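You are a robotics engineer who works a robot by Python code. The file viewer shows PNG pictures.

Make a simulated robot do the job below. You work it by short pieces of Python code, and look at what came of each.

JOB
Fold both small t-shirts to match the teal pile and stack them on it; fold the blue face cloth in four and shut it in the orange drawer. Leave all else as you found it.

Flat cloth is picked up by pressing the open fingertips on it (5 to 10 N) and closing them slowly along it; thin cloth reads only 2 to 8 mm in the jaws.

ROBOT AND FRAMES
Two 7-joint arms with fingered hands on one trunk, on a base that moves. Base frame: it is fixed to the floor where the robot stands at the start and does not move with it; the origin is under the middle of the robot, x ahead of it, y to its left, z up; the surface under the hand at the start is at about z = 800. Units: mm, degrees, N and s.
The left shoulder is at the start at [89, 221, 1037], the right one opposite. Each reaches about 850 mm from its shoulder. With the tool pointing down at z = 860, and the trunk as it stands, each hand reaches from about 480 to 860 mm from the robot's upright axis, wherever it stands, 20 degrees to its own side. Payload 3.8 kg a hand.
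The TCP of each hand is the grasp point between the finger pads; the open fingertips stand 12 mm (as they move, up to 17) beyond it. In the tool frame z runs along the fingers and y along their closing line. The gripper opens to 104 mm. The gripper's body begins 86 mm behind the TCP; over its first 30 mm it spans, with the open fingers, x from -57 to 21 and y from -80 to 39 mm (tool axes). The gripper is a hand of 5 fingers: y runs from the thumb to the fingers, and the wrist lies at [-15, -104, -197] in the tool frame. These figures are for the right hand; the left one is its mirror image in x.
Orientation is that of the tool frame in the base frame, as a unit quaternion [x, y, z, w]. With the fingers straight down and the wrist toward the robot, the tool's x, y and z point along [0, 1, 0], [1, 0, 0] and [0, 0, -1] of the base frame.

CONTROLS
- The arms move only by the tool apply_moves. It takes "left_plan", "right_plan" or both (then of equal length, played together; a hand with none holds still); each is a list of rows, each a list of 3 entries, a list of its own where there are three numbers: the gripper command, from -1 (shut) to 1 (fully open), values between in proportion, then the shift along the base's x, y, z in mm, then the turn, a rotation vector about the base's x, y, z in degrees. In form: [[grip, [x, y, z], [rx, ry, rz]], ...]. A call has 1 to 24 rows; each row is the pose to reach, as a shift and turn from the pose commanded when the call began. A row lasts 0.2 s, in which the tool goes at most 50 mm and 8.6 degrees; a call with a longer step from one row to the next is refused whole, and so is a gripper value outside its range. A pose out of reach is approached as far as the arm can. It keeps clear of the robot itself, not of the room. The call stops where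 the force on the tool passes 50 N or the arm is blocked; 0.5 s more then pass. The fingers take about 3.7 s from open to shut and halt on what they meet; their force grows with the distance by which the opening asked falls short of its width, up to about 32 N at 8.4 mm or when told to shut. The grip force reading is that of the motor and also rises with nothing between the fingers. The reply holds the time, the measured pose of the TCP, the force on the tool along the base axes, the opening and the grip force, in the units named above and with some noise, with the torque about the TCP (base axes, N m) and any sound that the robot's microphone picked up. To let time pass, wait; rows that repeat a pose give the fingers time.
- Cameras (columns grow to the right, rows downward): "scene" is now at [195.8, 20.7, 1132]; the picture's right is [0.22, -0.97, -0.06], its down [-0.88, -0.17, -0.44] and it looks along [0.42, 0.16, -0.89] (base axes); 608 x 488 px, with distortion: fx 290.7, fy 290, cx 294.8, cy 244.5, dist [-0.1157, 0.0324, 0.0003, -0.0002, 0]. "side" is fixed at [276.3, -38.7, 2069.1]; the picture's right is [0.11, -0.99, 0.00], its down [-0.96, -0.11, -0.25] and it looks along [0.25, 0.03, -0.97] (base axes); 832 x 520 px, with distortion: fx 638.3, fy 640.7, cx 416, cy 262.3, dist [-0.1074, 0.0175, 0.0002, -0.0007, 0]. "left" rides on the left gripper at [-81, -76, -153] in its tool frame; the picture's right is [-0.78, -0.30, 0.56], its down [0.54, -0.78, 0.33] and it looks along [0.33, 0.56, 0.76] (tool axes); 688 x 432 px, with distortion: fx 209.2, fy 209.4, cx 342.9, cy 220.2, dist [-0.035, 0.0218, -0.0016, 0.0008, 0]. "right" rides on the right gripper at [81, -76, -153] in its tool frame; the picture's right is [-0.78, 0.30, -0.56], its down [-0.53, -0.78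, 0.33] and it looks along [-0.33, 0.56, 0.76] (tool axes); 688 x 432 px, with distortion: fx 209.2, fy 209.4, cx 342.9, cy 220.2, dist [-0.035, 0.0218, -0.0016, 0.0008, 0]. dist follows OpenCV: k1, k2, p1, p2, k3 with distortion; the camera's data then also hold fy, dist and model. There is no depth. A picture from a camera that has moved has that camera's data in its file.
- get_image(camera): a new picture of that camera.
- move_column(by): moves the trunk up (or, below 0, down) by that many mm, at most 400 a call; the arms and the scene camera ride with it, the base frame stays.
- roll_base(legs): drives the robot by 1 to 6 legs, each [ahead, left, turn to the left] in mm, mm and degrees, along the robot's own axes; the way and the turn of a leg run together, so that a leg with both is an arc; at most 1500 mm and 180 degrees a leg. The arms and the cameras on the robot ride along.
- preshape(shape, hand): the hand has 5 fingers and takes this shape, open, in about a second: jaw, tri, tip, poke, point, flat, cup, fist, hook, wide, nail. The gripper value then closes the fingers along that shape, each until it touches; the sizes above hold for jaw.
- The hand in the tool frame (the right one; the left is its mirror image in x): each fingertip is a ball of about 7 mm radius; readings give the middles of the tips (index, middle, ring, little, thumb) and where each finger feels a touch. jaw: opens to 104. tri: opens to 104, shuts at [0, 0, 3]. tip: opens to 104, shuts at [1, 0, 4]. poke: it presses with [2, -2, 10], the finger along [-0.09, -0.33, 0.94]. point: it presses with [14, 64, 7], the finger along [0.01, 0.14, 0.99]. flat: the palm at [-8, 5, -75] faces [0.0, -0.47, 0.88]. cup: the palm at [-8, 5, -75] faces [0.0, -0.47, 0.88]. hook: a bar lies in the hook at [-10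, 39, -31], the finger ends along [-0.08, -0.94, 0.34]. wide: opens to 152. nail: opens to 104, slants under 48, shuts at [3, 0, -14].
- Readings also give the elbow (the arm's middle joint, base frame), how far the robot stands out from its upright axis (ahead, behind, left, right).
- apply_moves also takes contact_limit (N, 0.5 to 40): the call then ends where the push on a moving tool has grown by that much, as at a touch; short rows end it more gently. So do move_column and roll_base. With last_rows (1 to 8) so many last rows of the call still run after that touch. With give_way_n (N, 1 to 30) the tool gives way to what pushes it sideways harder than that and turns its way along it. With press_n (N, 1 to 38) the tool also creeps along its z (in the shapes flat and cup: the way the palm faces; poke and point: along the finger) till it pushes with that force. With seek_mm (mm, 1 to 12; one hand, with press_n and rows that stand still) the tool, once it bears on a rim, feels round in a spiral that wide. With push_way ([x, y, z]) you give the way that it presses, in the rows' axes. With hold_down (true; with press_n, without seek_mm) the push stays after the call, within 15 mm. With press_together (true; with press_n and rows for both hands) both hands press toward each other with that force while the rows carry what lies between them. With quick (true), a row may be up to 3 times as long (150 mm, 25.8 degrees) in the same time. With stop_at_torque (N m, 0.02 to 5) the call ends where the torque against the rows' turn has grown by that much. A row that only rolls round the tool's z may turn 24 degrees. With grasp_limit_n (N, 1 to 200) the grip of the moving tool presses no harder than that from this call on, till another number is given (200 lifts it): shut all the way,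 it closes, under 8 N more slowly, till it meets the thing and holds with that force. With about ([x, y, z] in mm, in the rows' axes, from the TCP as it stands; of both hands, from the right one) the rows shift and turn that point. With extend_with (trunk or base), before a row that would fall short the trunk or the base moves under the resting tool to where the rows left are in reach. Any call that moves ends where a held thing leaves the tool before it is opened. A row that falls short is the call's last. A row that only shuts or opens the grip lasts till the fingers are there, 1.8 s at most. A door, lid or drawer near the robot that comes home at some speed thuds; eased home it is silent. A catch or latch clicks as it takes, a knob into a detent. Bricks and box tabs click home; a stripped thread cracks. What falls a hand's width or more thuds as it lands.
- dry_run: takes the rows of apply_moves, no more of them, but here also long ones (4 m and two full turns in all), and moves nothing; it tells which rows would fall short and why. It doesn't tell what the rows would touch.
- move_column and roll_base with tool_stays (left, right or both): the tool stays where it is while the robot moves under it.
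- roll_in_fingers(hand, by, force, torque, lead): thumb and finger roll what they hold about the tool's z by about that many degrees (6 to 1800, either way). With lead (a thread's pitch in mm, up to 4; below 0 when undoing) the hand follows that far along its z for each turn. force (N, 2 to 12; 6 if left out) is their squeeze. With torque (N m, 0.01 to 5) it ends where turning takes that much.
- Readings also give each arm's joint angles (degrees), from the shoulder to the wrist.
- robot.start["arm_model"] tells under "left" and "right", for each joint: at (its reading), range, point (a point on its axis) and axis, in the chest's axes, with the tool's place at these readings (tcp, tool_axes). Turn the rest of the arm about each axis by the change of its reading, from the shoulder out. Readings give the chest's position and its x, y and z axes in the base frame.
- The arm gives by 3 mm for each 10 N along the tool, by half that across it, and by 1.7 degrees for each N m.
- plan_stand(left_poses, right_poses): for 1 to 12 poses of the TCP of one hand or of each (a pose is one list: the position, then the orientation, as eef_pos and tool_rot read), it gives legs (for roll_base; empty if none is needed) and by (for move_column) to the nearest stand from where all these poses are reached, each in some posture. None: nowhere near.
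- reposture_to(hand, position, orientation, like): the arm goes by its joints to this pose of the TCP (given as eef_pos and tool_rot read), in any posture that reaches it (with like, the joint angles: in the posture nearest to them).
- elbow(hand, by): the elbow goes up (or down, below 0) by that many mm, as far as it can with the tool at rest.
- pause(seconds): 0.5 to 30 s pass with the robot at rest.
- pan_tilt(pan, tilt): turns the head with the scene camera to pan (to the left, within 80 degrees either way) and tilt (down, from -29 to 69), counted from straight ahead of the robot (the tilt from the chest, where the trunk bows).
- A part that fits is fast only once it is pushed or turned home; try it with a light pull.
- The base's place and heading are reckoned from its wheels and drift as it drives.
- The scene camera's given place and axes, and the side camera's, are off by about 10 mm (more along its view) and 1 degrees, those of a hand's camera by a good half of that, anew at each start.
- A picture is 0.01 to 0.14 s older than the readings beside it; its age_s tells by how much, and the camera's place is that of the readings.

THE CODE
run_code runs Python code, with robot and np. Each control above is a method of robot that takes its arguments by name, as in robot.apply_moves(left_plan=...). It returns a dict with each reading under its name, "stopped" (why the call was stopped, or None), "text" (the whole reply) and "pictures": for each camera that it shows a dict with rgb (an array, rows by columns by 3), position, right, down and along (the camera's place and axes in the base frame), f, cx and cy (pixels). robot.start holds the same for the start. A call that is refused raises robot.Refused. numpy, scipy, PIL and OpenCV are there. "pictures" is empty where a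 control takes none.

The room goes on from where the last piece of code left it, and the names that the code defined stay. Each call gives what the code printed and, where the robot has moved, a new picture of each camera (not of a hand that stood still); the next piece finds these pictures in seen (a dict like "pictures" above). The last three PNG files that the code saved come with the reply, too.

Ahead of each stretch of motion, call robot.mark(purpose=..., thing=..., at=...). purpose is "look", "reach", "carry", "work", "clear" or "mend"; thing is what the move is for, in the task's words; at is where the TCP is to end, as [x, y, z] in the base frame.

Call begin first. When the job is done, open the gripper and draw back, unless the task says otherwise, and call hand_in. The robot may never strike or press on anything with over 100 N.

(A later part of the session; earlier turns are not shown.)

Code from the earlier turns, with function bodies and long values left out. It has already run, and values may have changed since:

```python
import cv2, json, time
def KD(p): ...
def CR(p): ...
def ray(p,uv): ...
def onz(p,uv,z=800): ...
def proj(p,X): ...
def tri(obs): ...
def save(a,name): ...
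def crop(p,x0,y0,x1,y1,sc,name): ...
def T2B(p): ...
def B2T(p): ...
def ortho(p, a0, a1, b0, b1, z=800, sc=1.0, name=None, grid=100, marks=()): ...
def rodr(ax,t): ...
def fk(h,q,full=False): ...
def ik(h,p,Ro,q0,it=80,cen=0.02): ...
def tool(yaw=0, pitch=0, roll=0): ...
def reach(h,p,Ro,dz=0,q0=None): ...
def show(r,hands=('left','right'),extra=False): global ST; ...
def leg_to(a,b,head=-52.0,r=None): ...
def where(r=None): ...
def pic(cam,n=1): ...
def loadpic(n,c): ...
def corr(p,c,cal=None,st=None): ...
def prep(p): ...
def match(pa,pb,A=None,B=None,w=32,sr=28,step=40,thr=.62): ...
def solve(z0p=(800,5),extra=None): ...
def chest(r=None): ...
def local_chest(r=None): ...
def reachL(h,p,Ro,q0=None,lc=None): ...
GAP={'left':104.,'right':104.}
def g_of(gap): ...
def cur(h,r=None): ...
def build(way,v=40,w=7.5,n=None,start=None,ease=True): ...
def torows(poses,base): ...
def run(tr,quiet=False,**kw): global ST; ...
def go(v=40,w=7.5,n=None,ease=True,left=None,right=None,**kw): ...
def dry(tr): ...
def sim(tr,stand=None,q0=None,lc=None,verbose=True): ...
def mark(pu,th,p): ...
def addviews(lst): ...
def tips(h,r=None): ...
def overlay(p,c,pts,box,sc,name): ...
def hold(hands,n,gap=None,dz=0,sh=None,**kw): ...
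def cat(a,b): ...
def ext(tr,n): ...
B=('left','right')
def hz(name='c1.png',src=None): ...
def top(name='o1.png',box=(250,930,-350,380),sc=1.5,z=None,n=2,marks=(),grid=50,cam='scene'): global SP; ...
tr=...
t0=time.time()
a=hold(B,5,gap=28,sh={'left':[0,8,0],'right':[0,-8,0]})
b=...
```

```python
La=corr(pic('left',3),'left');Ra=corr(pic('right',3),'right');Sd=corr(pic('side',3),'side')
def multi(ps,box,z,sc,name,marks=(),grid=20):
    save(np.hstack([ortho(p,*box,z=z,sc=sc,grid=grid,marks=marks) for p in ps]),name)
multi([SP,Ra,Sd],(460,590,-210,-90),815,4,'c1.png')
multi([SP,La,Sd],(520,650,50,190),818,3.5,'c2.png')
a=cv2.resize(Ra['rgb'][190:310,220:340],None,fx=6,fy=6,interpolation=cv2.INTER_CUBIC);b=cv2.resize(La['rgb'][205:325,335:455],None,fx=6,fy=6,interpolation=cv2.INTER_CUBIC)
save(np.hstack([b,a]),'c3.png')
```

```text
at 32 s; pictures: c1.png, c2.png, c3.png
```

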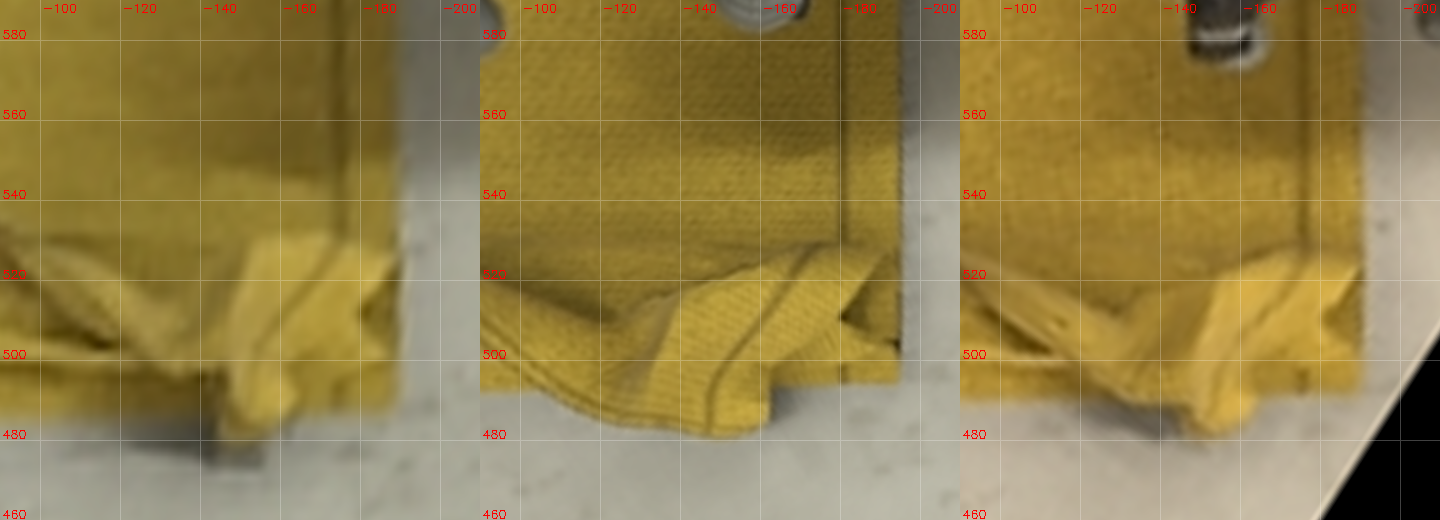

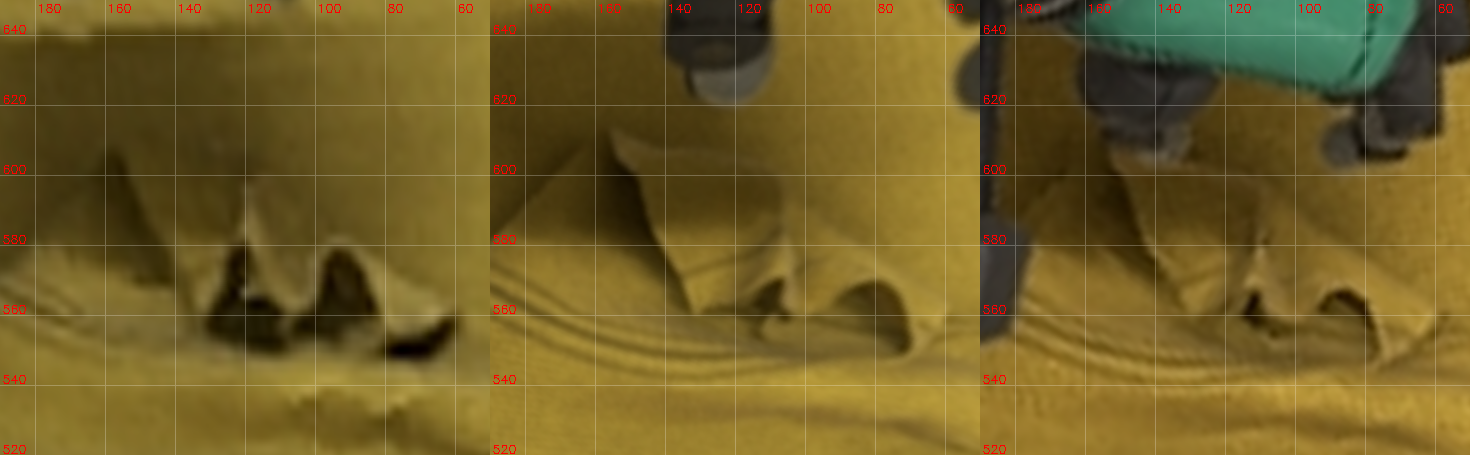

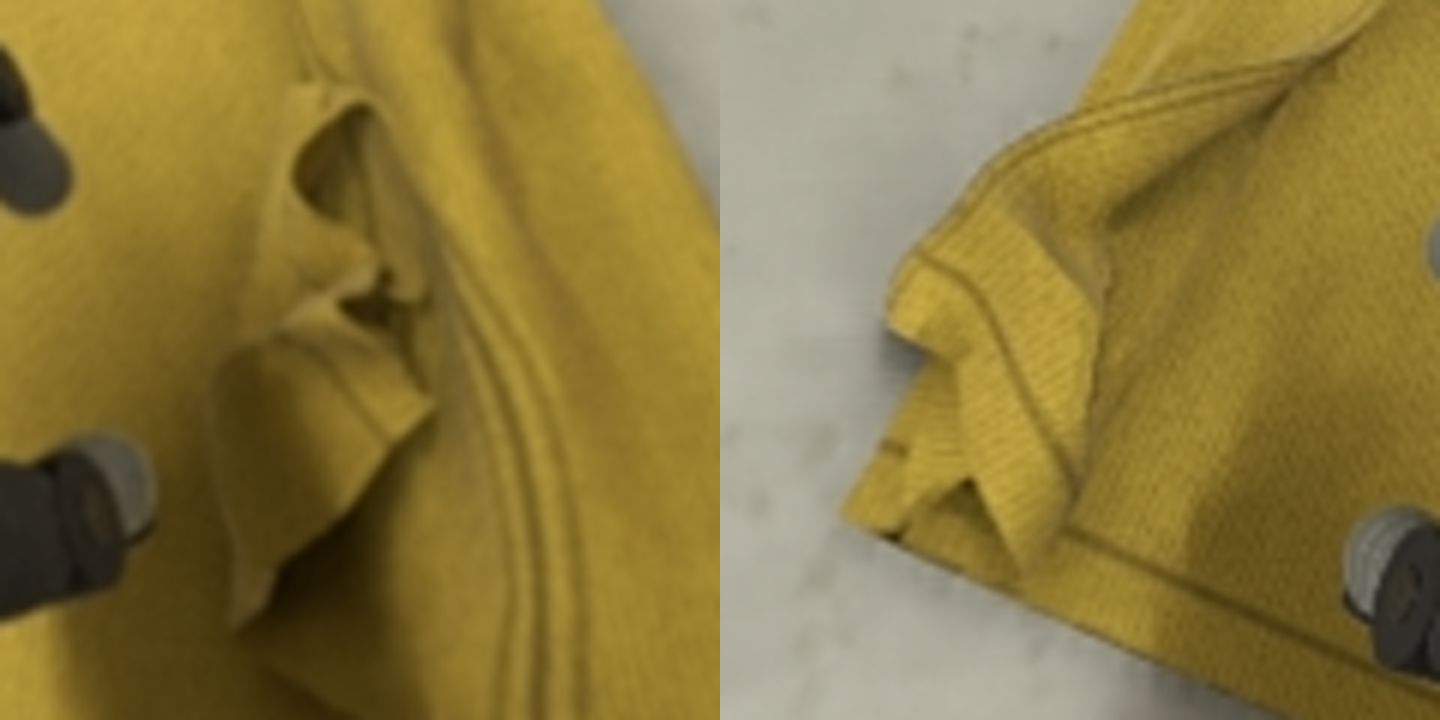

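```python
mark('mend','yellow t-shirt',[566,122,850])
t0=time.time()
r=robot.preshape(shape='tip',hand='left');r=robot.preshape(shape='tip',hand='right');ST=r;GAP.update(left=104,right=104)
print(r['t'],r['left_fingertips'],r['right_fingertips'])
tr=build(dict(left=[([572,122,872],tool(-85),26),([566,122,848],tool(-85),26)],right=[([490,-152,872],tool(90),26),([483,-152,845],tool(90),26)]),n=12)
for h in B: tr[h]=[(p,Q,26) for p,Q,g in tr[h]]
r=run(tr);print(time.time()-t0);print(r['left_fingertips'],r['right_fingertips'])
hz()
```

```text
33.8 [[0.1, 57.3, 2.1], [8.7, -3.9, -46.7], [24.8, -6.5, -54.9], [35.8, -7.9, -62.0], [0.2, -59.3, 1.4]] [[1.2, 58.1, 2.3], [-9.2, -4.4, -43.8], [-24.6, -7.6, -51.6], [-37.5, -7.5, -57.4], [-0.4, -58.9, 1.4]]
t 36.9 stopped None
left T [566.1 122.2 847.9] y [0.09, -1.0, -0.0] z [-0.0, 0.0, -1.0] F [-1.8 -0.9  0.4] gap 25.5 gf 0.1 q [46.6, 34.6, -41.1, 78.8, 81.6, -77.0, -61.7] elb [ 265.1  347.6 1032. ]
right T [ 483.1 -151.8  844.3] y [-0.01, 1.0, 0.0] z [0.0, 0.0, -1.0] F [-0.2  1.  -1.2] gap 22.4 gf 0.0 q [44.6, 47.5, -52.4, 98.2, 88.9, -68.5, -57.1] elb [ 226.9 -443.6 1052. ]
  | left joints allow a turn about the tool's z of: [110.0, -180.0]
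  | right joints allow a turn about the tool's z of: [140.0, -140.0]
5.831283092498779
[[-0.1, 18.8, 4.2], [8.7, -3.9, -46.7], [24.8, -6.5, -54.9], [35.8, -7.9, -62.0], [0.2, -21.0, 3.1]] [[-0.2, 19.8, 4.6], [-9.0, -3.3, -46.6], [-24.6, -6.4, -56.0], [-36.2, -8.1, -62.4], [0.4, -20.8, 2.5]]
at 37 s; pictures: scene, right, left, side, c1.png
```

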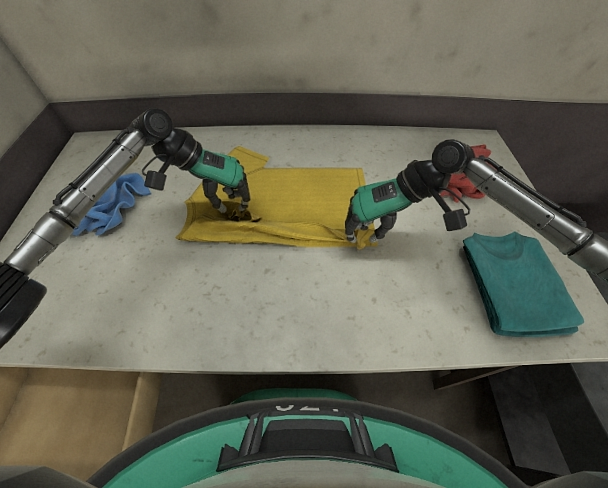

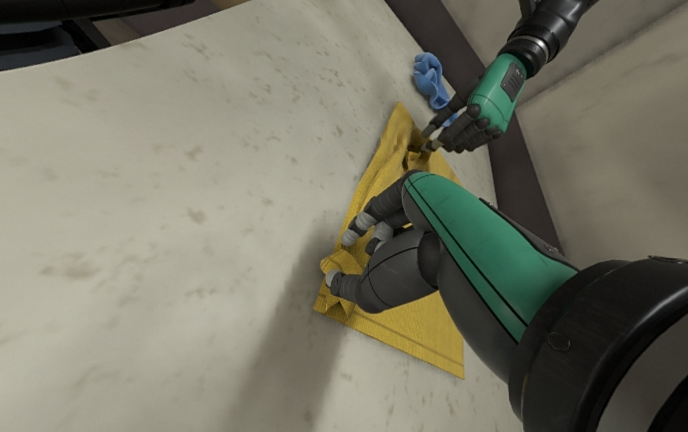

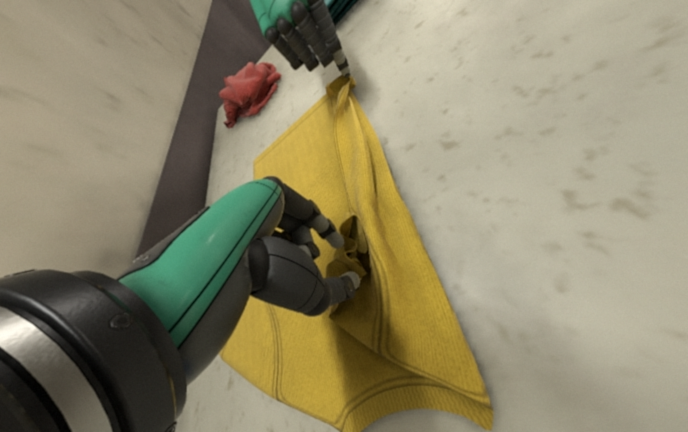

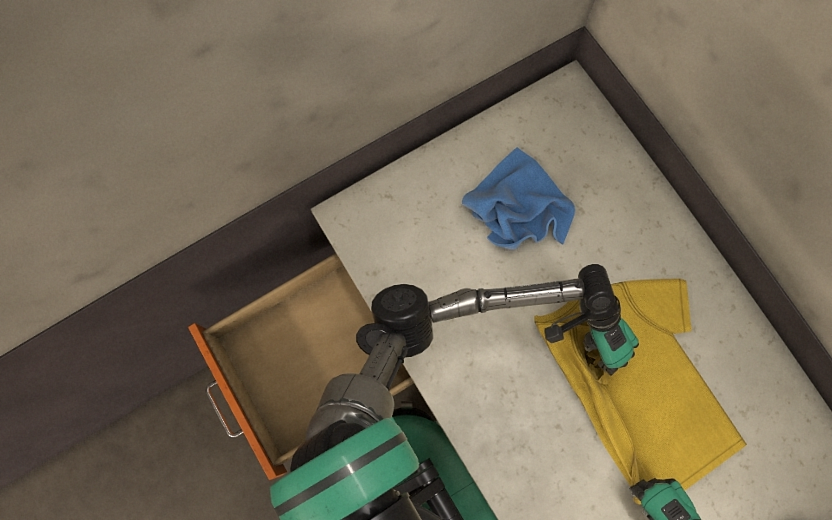

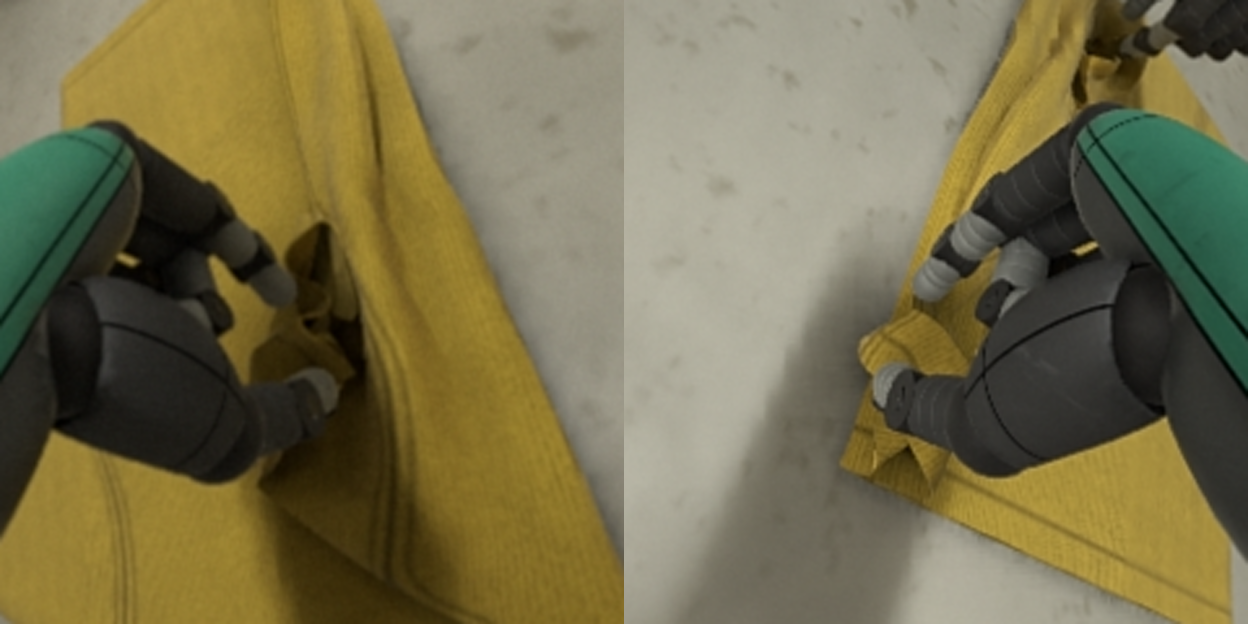

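```python
Lb=corr(pic('left',3),'left');Rb=corr(pic('right',3),'right')
def T3(*ob):
    Xp,e=tri(ob);return B2T(Xp),e
print('hem corner',T3((Ra,[248,244]),(Rb,[321.5,264])))
print('hem stitch at seam',T3((Ra,[252.5,232]),(Rb,[341,250])))
print('cuff corner',T3((La,[407,272]),(Lb,[366,273])))
a=cv2.resize(Lb['rgb'][200:320,290:410],None,fx=6,fy=6,interpolation=cv2.INTER_CUBIC);b=cv2.resize(Rb['rgb'][210:330,280:400],None,fx=6,fy=6,interpolation=cv2.INTER_CUBIC)
save(np.hstack([cv2.convertScaleAbs(a,alpha=1.6),b]),'c3.png')
multi([Ra,Rb,SP],(460,540,-200,-110),820,5,'c1.png')
multi([La,Lb,SP],(530,620,60,170),825,4.5,'c2.png')
```

```text
hem corner (array([ 483.7, -155.8,  806.5]), [3.4, 3.4])
hem stitch at seam (array([ 482.1, -151.7,  841.1]), [5.2, 5.2])
cuff corner (array([561. , 131.3, 815.6]), [0.2, 0.2])
at 37 s; pictures: c3.png, c1.png, c2.png
```

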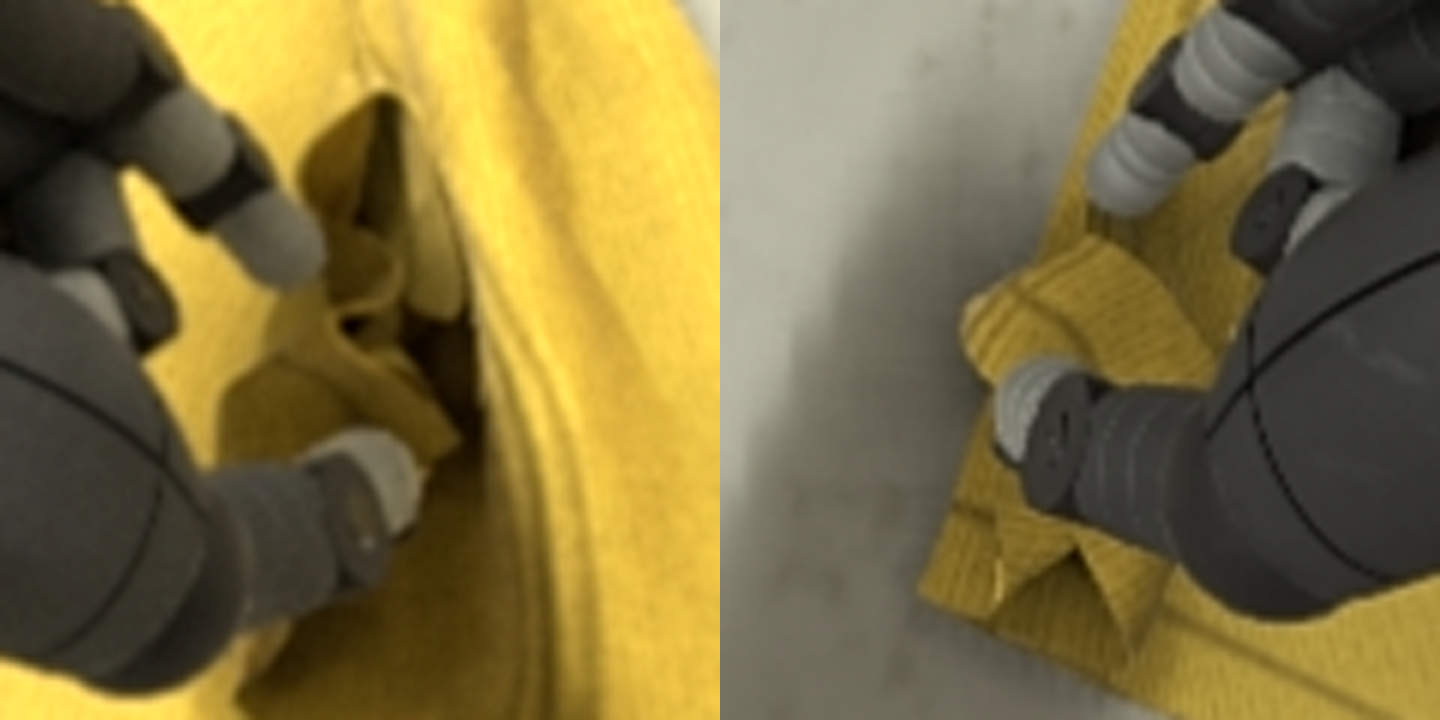

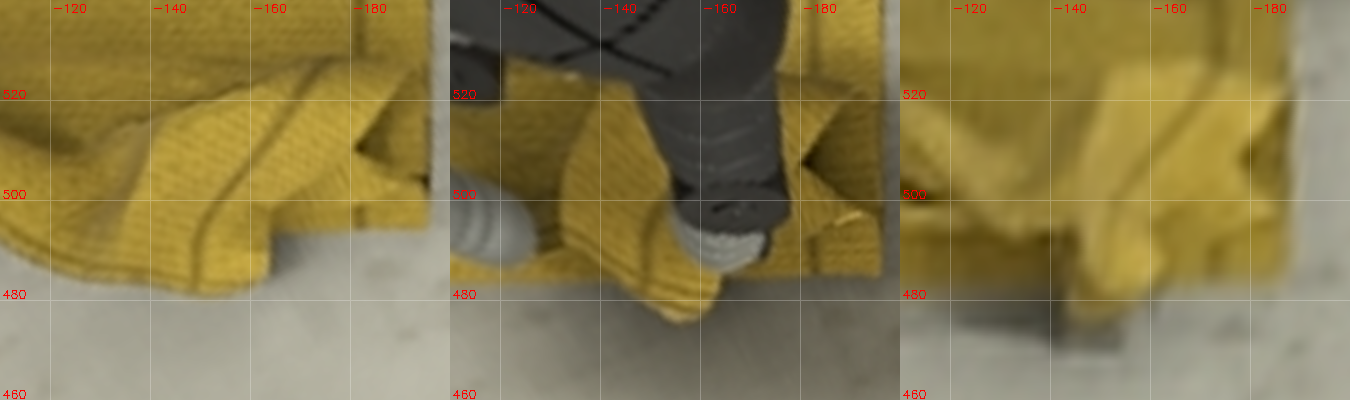

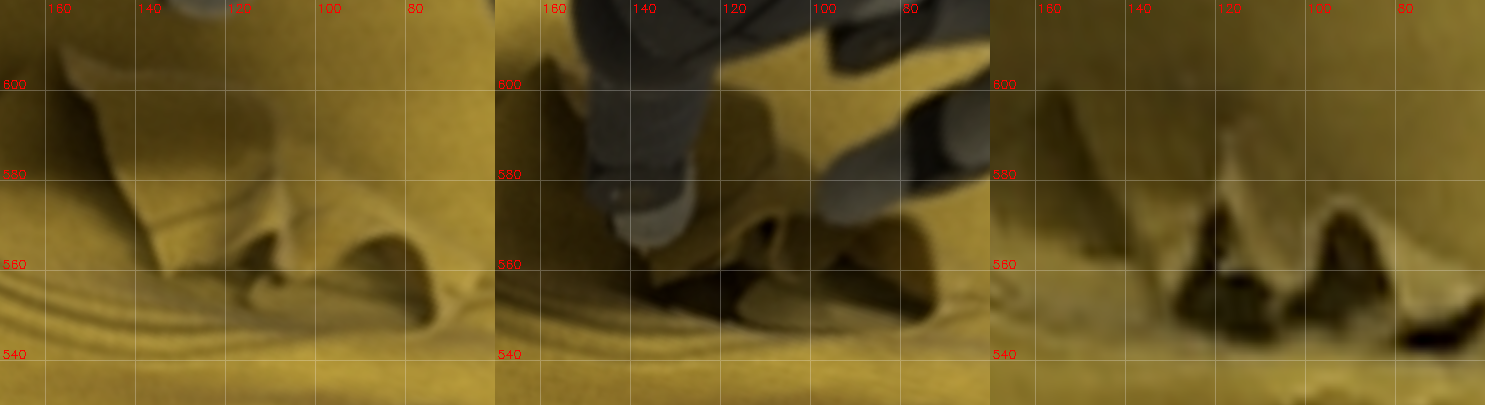

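```python
mark('mend','yellow t-shirt',[565,119,828])
t0=time.time()
a=build(dict(left=[([565,120,828],)],right=[([484,-150,822],)]),n=3)
for h in B: a[h]+= [(a[h][-1][0],a[h][-1][1],0)]
r=run(a);print(time.time()-t0);hz()
```

```text
t 40.2 stopped None
left T [565.5 119.7 827.8] y [0.09, -1.0, -0.0] z [-0.0, 0.0, -1.0] F [-2.1 -0.6  0.6] gap 0.0 gf 32.6 q [45.4, 33.6, -41.7, 76.9, 80.9, -75.3, -63.4] elb [ 262.8  342.9 1026. ]
right T [ 483.9 -150.   822.2] y [-0.01, 1.0, 0.0] z [0.01, 0.0, -1.0] F [-0.5  1.3 -0.8] gap 0.0 gf 31.9 q [43.2, 46.1, -53.2, 95.7, 87.9, -66.8, -59.2] elb [ 226.4 -438.3 1044. ]
  | left joints allow a turn about the tool's z of: [110.0, -180.0]
  | right joints allow a turn about the tool's z of: [170.0, -140.0]
26.392902851104736
at 42 s; pictures: scene, right, left, side, c1.png
```

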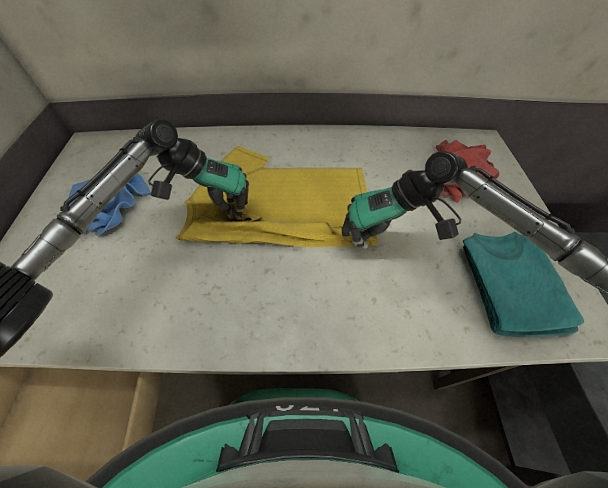

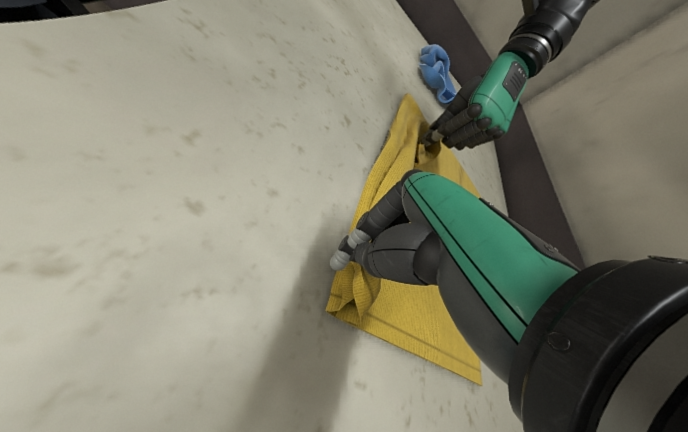

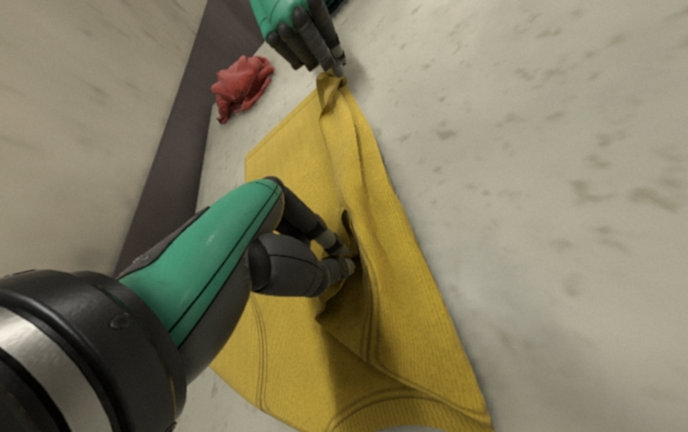

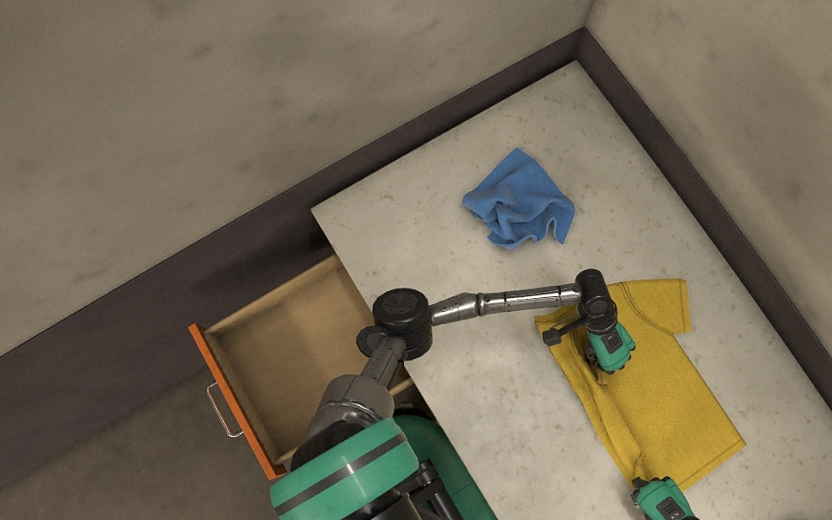

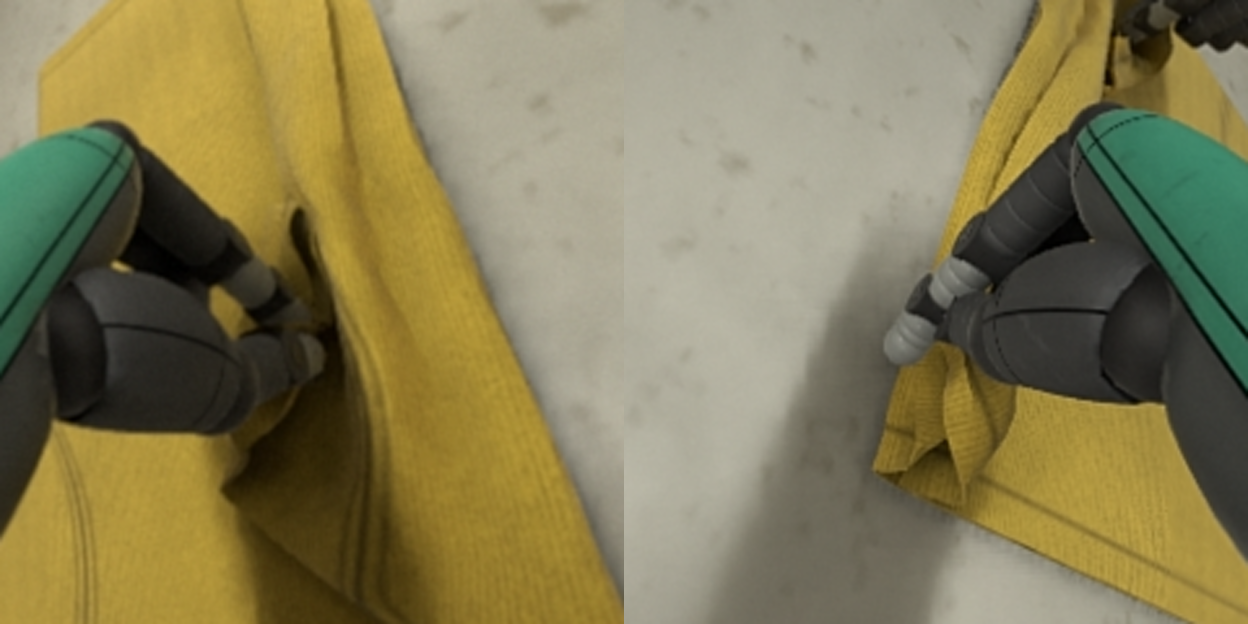

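```python
print(ST['left_fingertips'],ST['right_fingertips'])
mark('mend','yellow t-shirt',[540,125,900])
t0=time.time()
r=go(v=30,left=[([540,125,900],)],right=[([492,-164,855],)]);print(time.time()-t0);hz()
```

```text
[[-0.9, 6.2, 4.8], [8.9, -3.1, -56.8], [24.9, -7.0, -62.7], [35.7, -6.8, -68.3], [0.1, -8.1, 4.2]] [[3.7, -9.3, -1.7], [-8.8, 0.6, -51.5], [-25.0, -6.9, -61.0], [-35.6, -7.8, -66.9], [-7.7, 7.7, -1.5]]
t 43.6 stopped None
left T [539.5 125.2 900.6] y [0.09, -1.0, -0.0] z [0.0, 0.0, -1.0] F [-1.7 -1.   0.3] gap 0.0 gf 31.8 q [45.6, 40.0, -38.0, 90.9, 83.4, -80.8, -53.8] elb [ 252.4  371.7 1042. ]
right T [ 492.2 -164.   855.1] y [-0.01, 1.0, 0.0] z [0.01, 0.0, -1.0] F [-0.   0.9 -1.1] gap 0.0 gf 11.4 q [45.5, 47.9, -51.0, 96.8, 90.4, -70.4, -58.6] elb [ 229.2 -445.5 1055.9]
  | left joints allow a turn about the tool's z of: [130.0, -130.0]
  | right joints allow a turn about the tool's z of: [140.0, -140.0]
17.8255774974823
at 44 s; pictures: scene, right, left, side, c1.png
```

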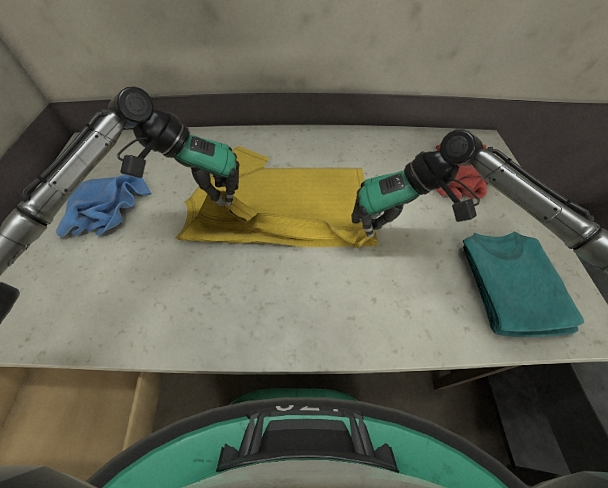

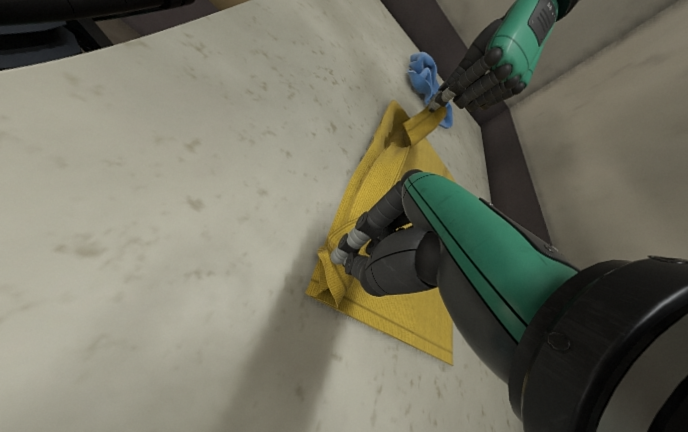

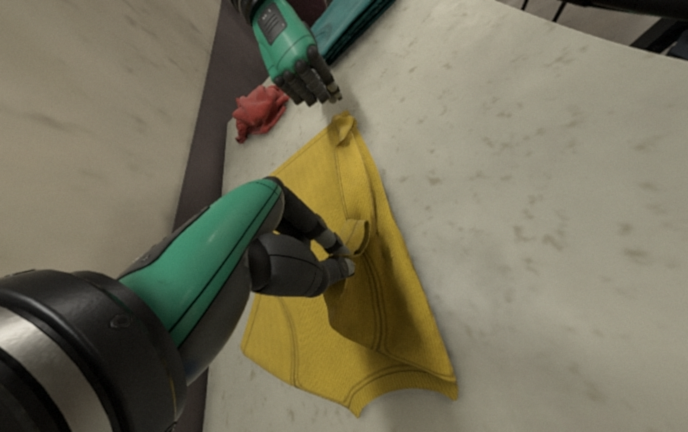

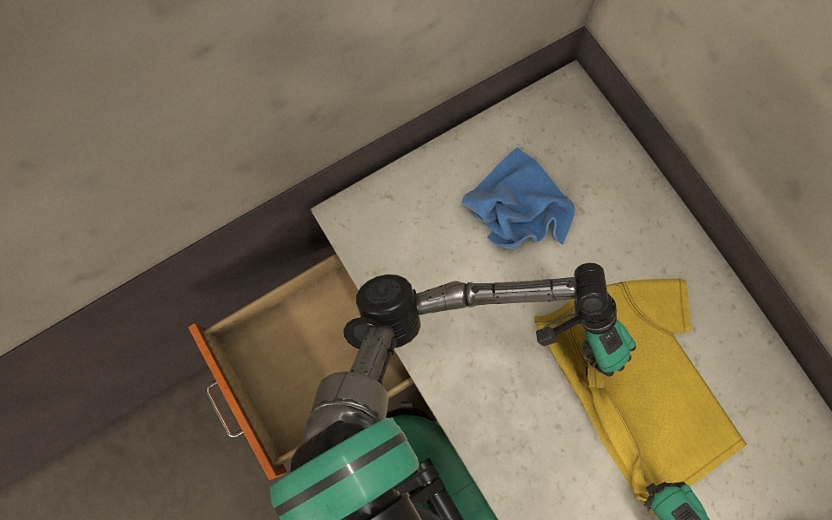

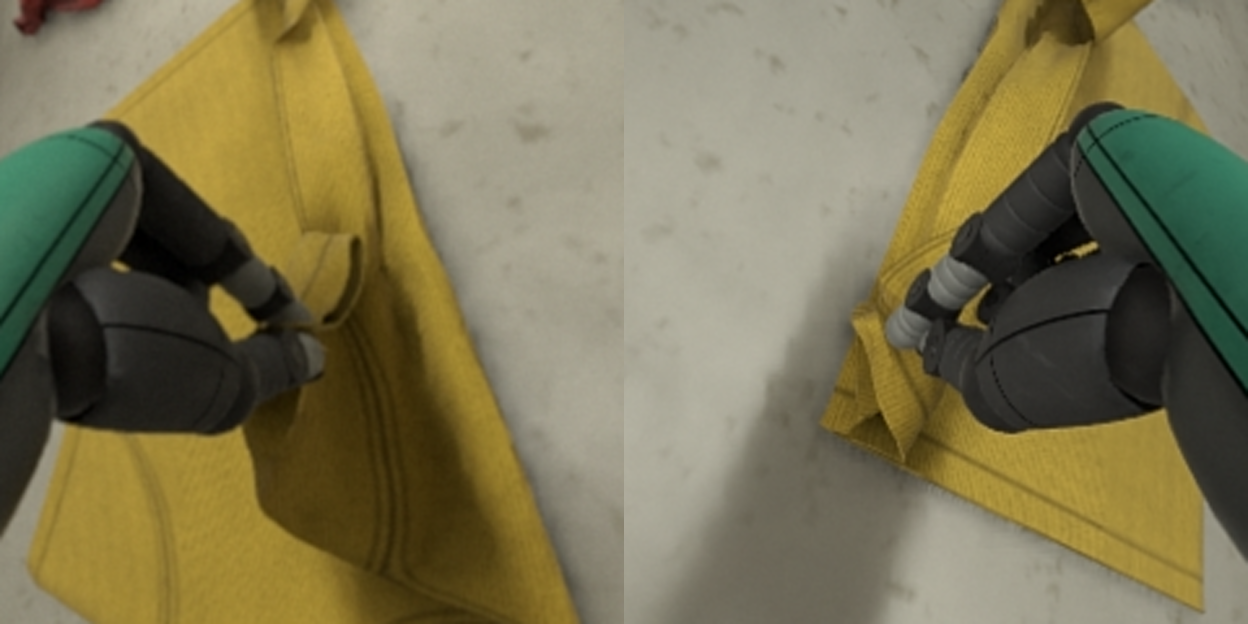

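```python
Lc=corr(pic('left',3),'left');Rc=corr(pic('right',3),'right');Sc=corr(pic('scene',3),'scene')
def cz(p,cx,cy,w=50,sc=7,gain=1.0,step=10):
    x0,y0=int(cx-w),int(cy-w);x0=max(0,min(x0,p['rgb'].shape[1]-2*w));y0=max(0,min(y0,p['rgb'].shape[0]-2*w))
    a=cv2.resize(p['rgb'][y0:y0+2*w,x0:x0+2*w],None,fx=sc,fy=sc,interpolation=cv2.INTER_CUBIC);a=cv2.convertScaleAbs(a,alpha=gain)
    for x in range(-(-x0//step)*step,x0+2*w,step):
        X_=int((x-x0+.5)*sc);cv2.line(a,(X_,0),(X_,8),(255,255,255),1);cv2.putText(a,str(x),(X_-12,20),0,.38,(255,255,255),1)
    for y in range(-(-y0//step)*step,y0+2*w,step):
        Y_=int((y-y0+.5)*sc);cv2.line(a,(0,Y_),(8,Y_),(255,255,255),1);cv2.putText(a,str(y),(10,Y_+4),0,.38,(255,255,255),1)
    return a
def around(ps,P,w=40,sc=7,name='c1.png',gain=1.0,step=10):
    L=[]
    for p in ps:
        u=proj(p,T2B(P));L.append(cz(p,u[0],u[1],w,sc,gain,step))
    save(np.hstack(L),name)
around([Rc,Lc,Sc],[490,-155,820],w=35)
multi([Rc,Lc,Sc],(460,550,-200,-100),822,5,'c2.png')
```

```text
at 44 s; pictures: c1.png, c2.png
```

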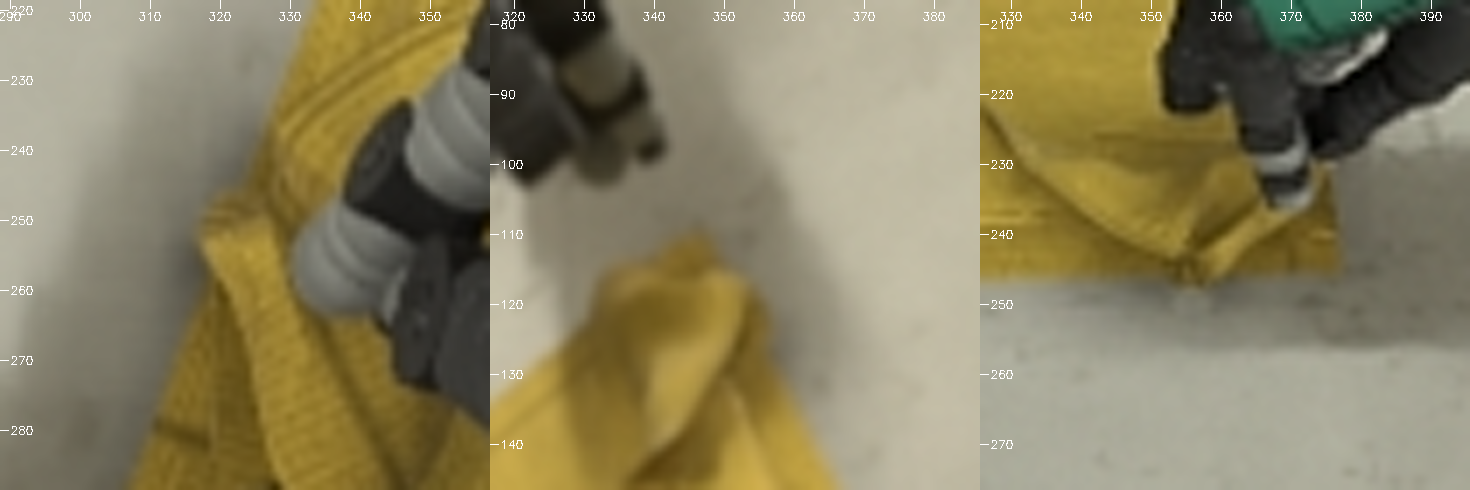

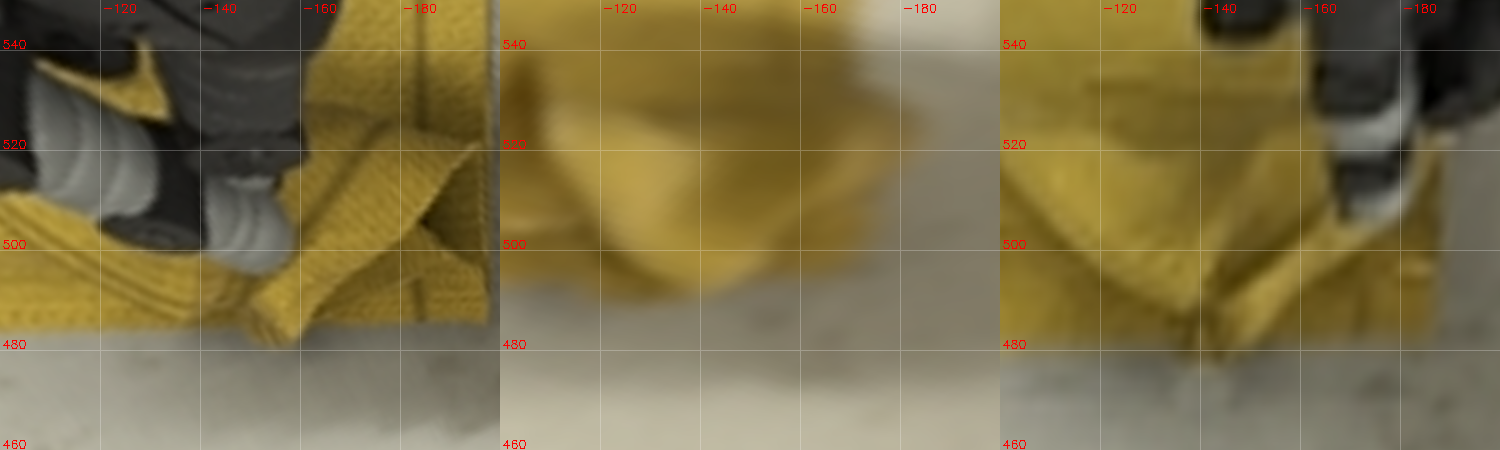

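```python
print(T3((Rc,[317.5,252]),(Sc,[358.5,247.5])))
mark('mend','yellow t-shirt',[483,-150,821])
t0=time.time()
r=robot.preshape(shape='tri',hand='right');ST=r;GAP['right']=104;print(r['right_fingertips'],r['right_finger_gap'])
def still(h,n,gap=None):
    p,Q=cur(h);return [(p,Q,GAP[h] if gap is None else gap)]*n
a=build(dict(right=[([483,-149,846],)]),n=11);a['right']=[(p,Q,26) for p,Q,g in a['right']]
a['right']+=[(np.array([483,-149,z]),tool(90),26) for z in(838,828,821)]+[(np.array([483,-149,821.]),tool(90),0)]
r=run(a);print(time.time()-t0,r['right_fingertips']);hz()
```

```text
(array([ 487.1, -150.7,  807.1]), [0.0, 0.0])
[[10.6, 58.5, 2.8], [-8.8, 52.2, 5.1], [-25.2, -6.4, -55.2], [-35.3, -8.0, -62.1], [-1.4, -57.8, 2.1]] 96.3
t 51.8 stopped None
right T [ 482.4 -149.4  821.2] y [0.01, 1.0, 0.0] z [-0.0, 0.0, -1.0] F [ 0.   1.1 -0.6] gap 0.0 gf 16.5 q [43.9, 46.6, -54.3, 96.0, 88.3, -66.0, -58.1] elb [ 227.2 -440.3 1045.9]
  | right joints allow a turn about the tool's z of: [170.0, -140.0]
44.13821363449097 [[10.0, 1.4, 4.2], [-9.0, 3.1, 5.0], [-25.4, -7.2, -55.1], [-37.1, -7.9, -62.1], [-0.6, -5.1, 4.0]]
at 53 s; pictures: scene, right, side, c1.png
```

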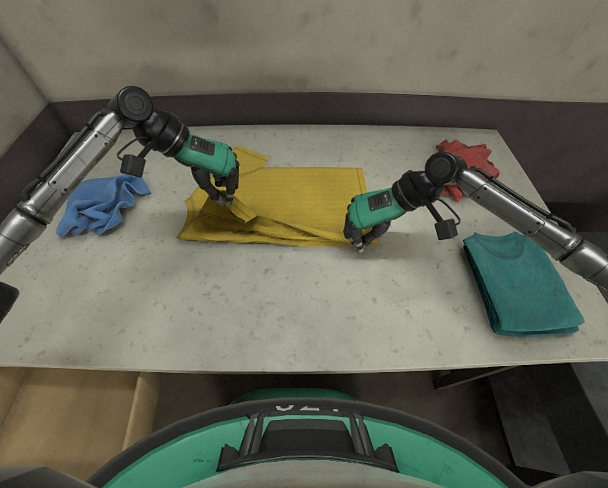

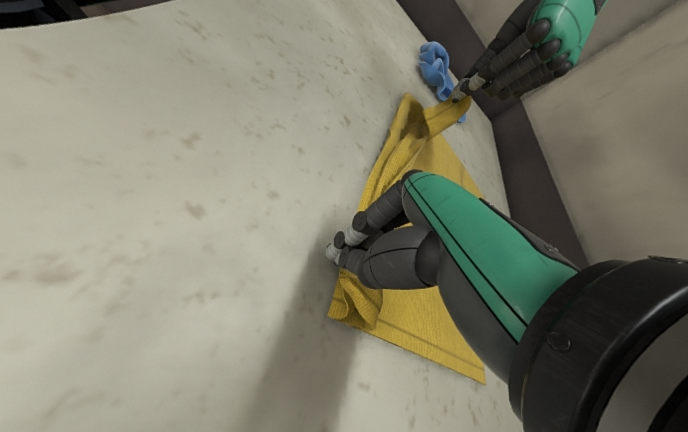

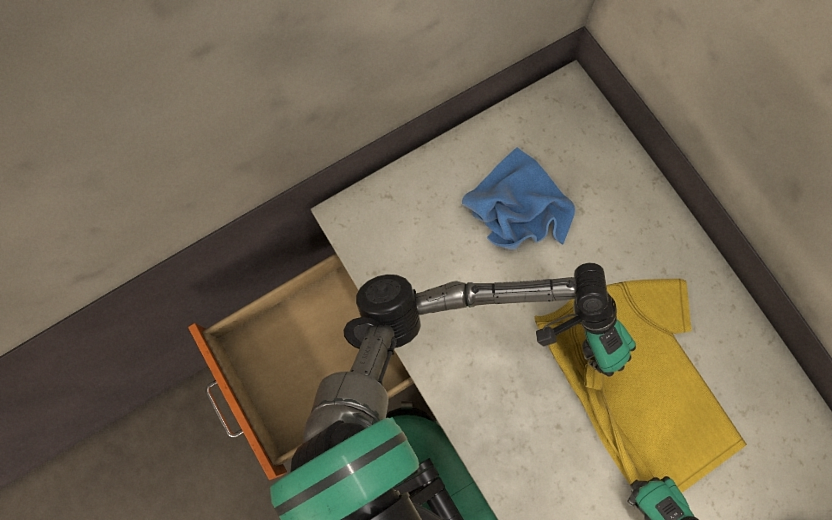

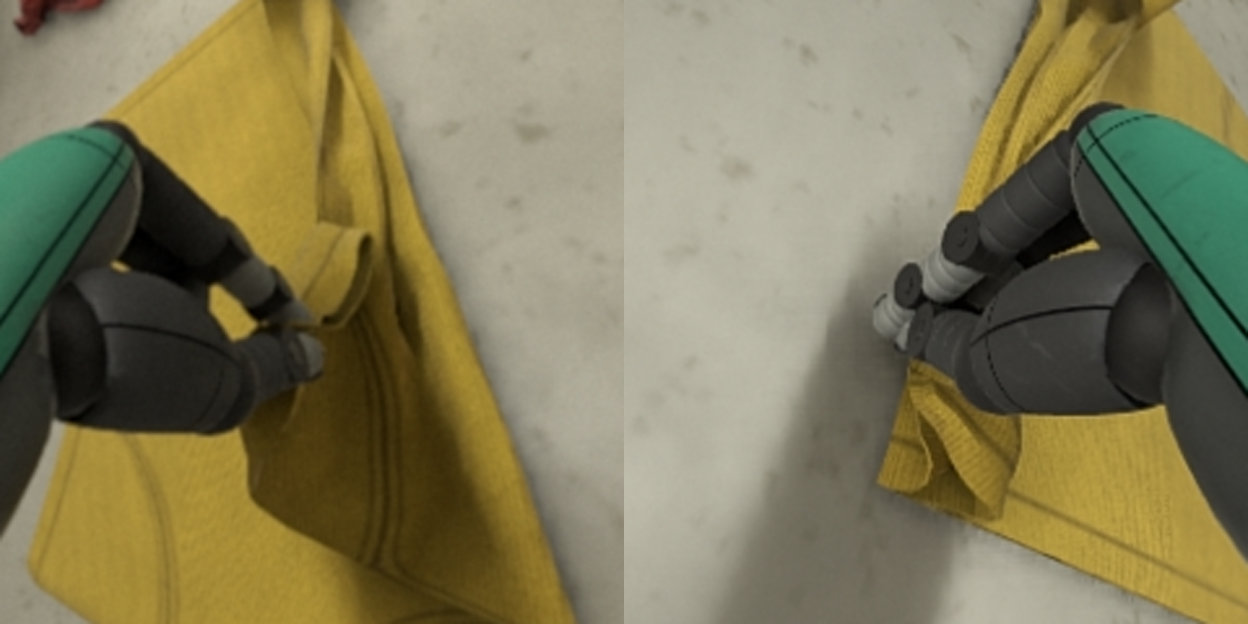

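```python
mark('mend','yellow t-shirt',[495,130,958])
t0=time.time()
r=go(v=30,left=[([495,130,958],)],right=[([490,-166,860],)]);print(time.time()-t0);hz()
```

```text
t 55.3 stopped None
left T [495.4 130.5 957.8] y [0.09, -1.0, -0.0] z [0.0, 0.0, -1.0] F [-1.9 -0.6  0.3] gap 0.0 gf 31.8 q [44.3, 47.7, -34.3, 105.2, 88.3, -83.5, -45.0] elb [ 233.4  402.5 1060. ]
right T [ 490.1 -166.3  860.3] y [0.01, 1.0, 0.0] z [-0.01, 0.0, -1.0] F [ 0.1  0.9 -0.8] gap 0.0 gf 5.6 q [46.4, 49.0, -51.7, 97.6, 91.4, -70.2, -57.3] elb [ 227.4 -449.3 1061. ]
  | left joints allow a turn about the tool's z of: [140.0, -190.0]
  | right joints allow a turn about the tool's z of: [140.0, -140.0]
11.869071006774902
at 56 s; pictures: scene, right, left, side, c1.png
```

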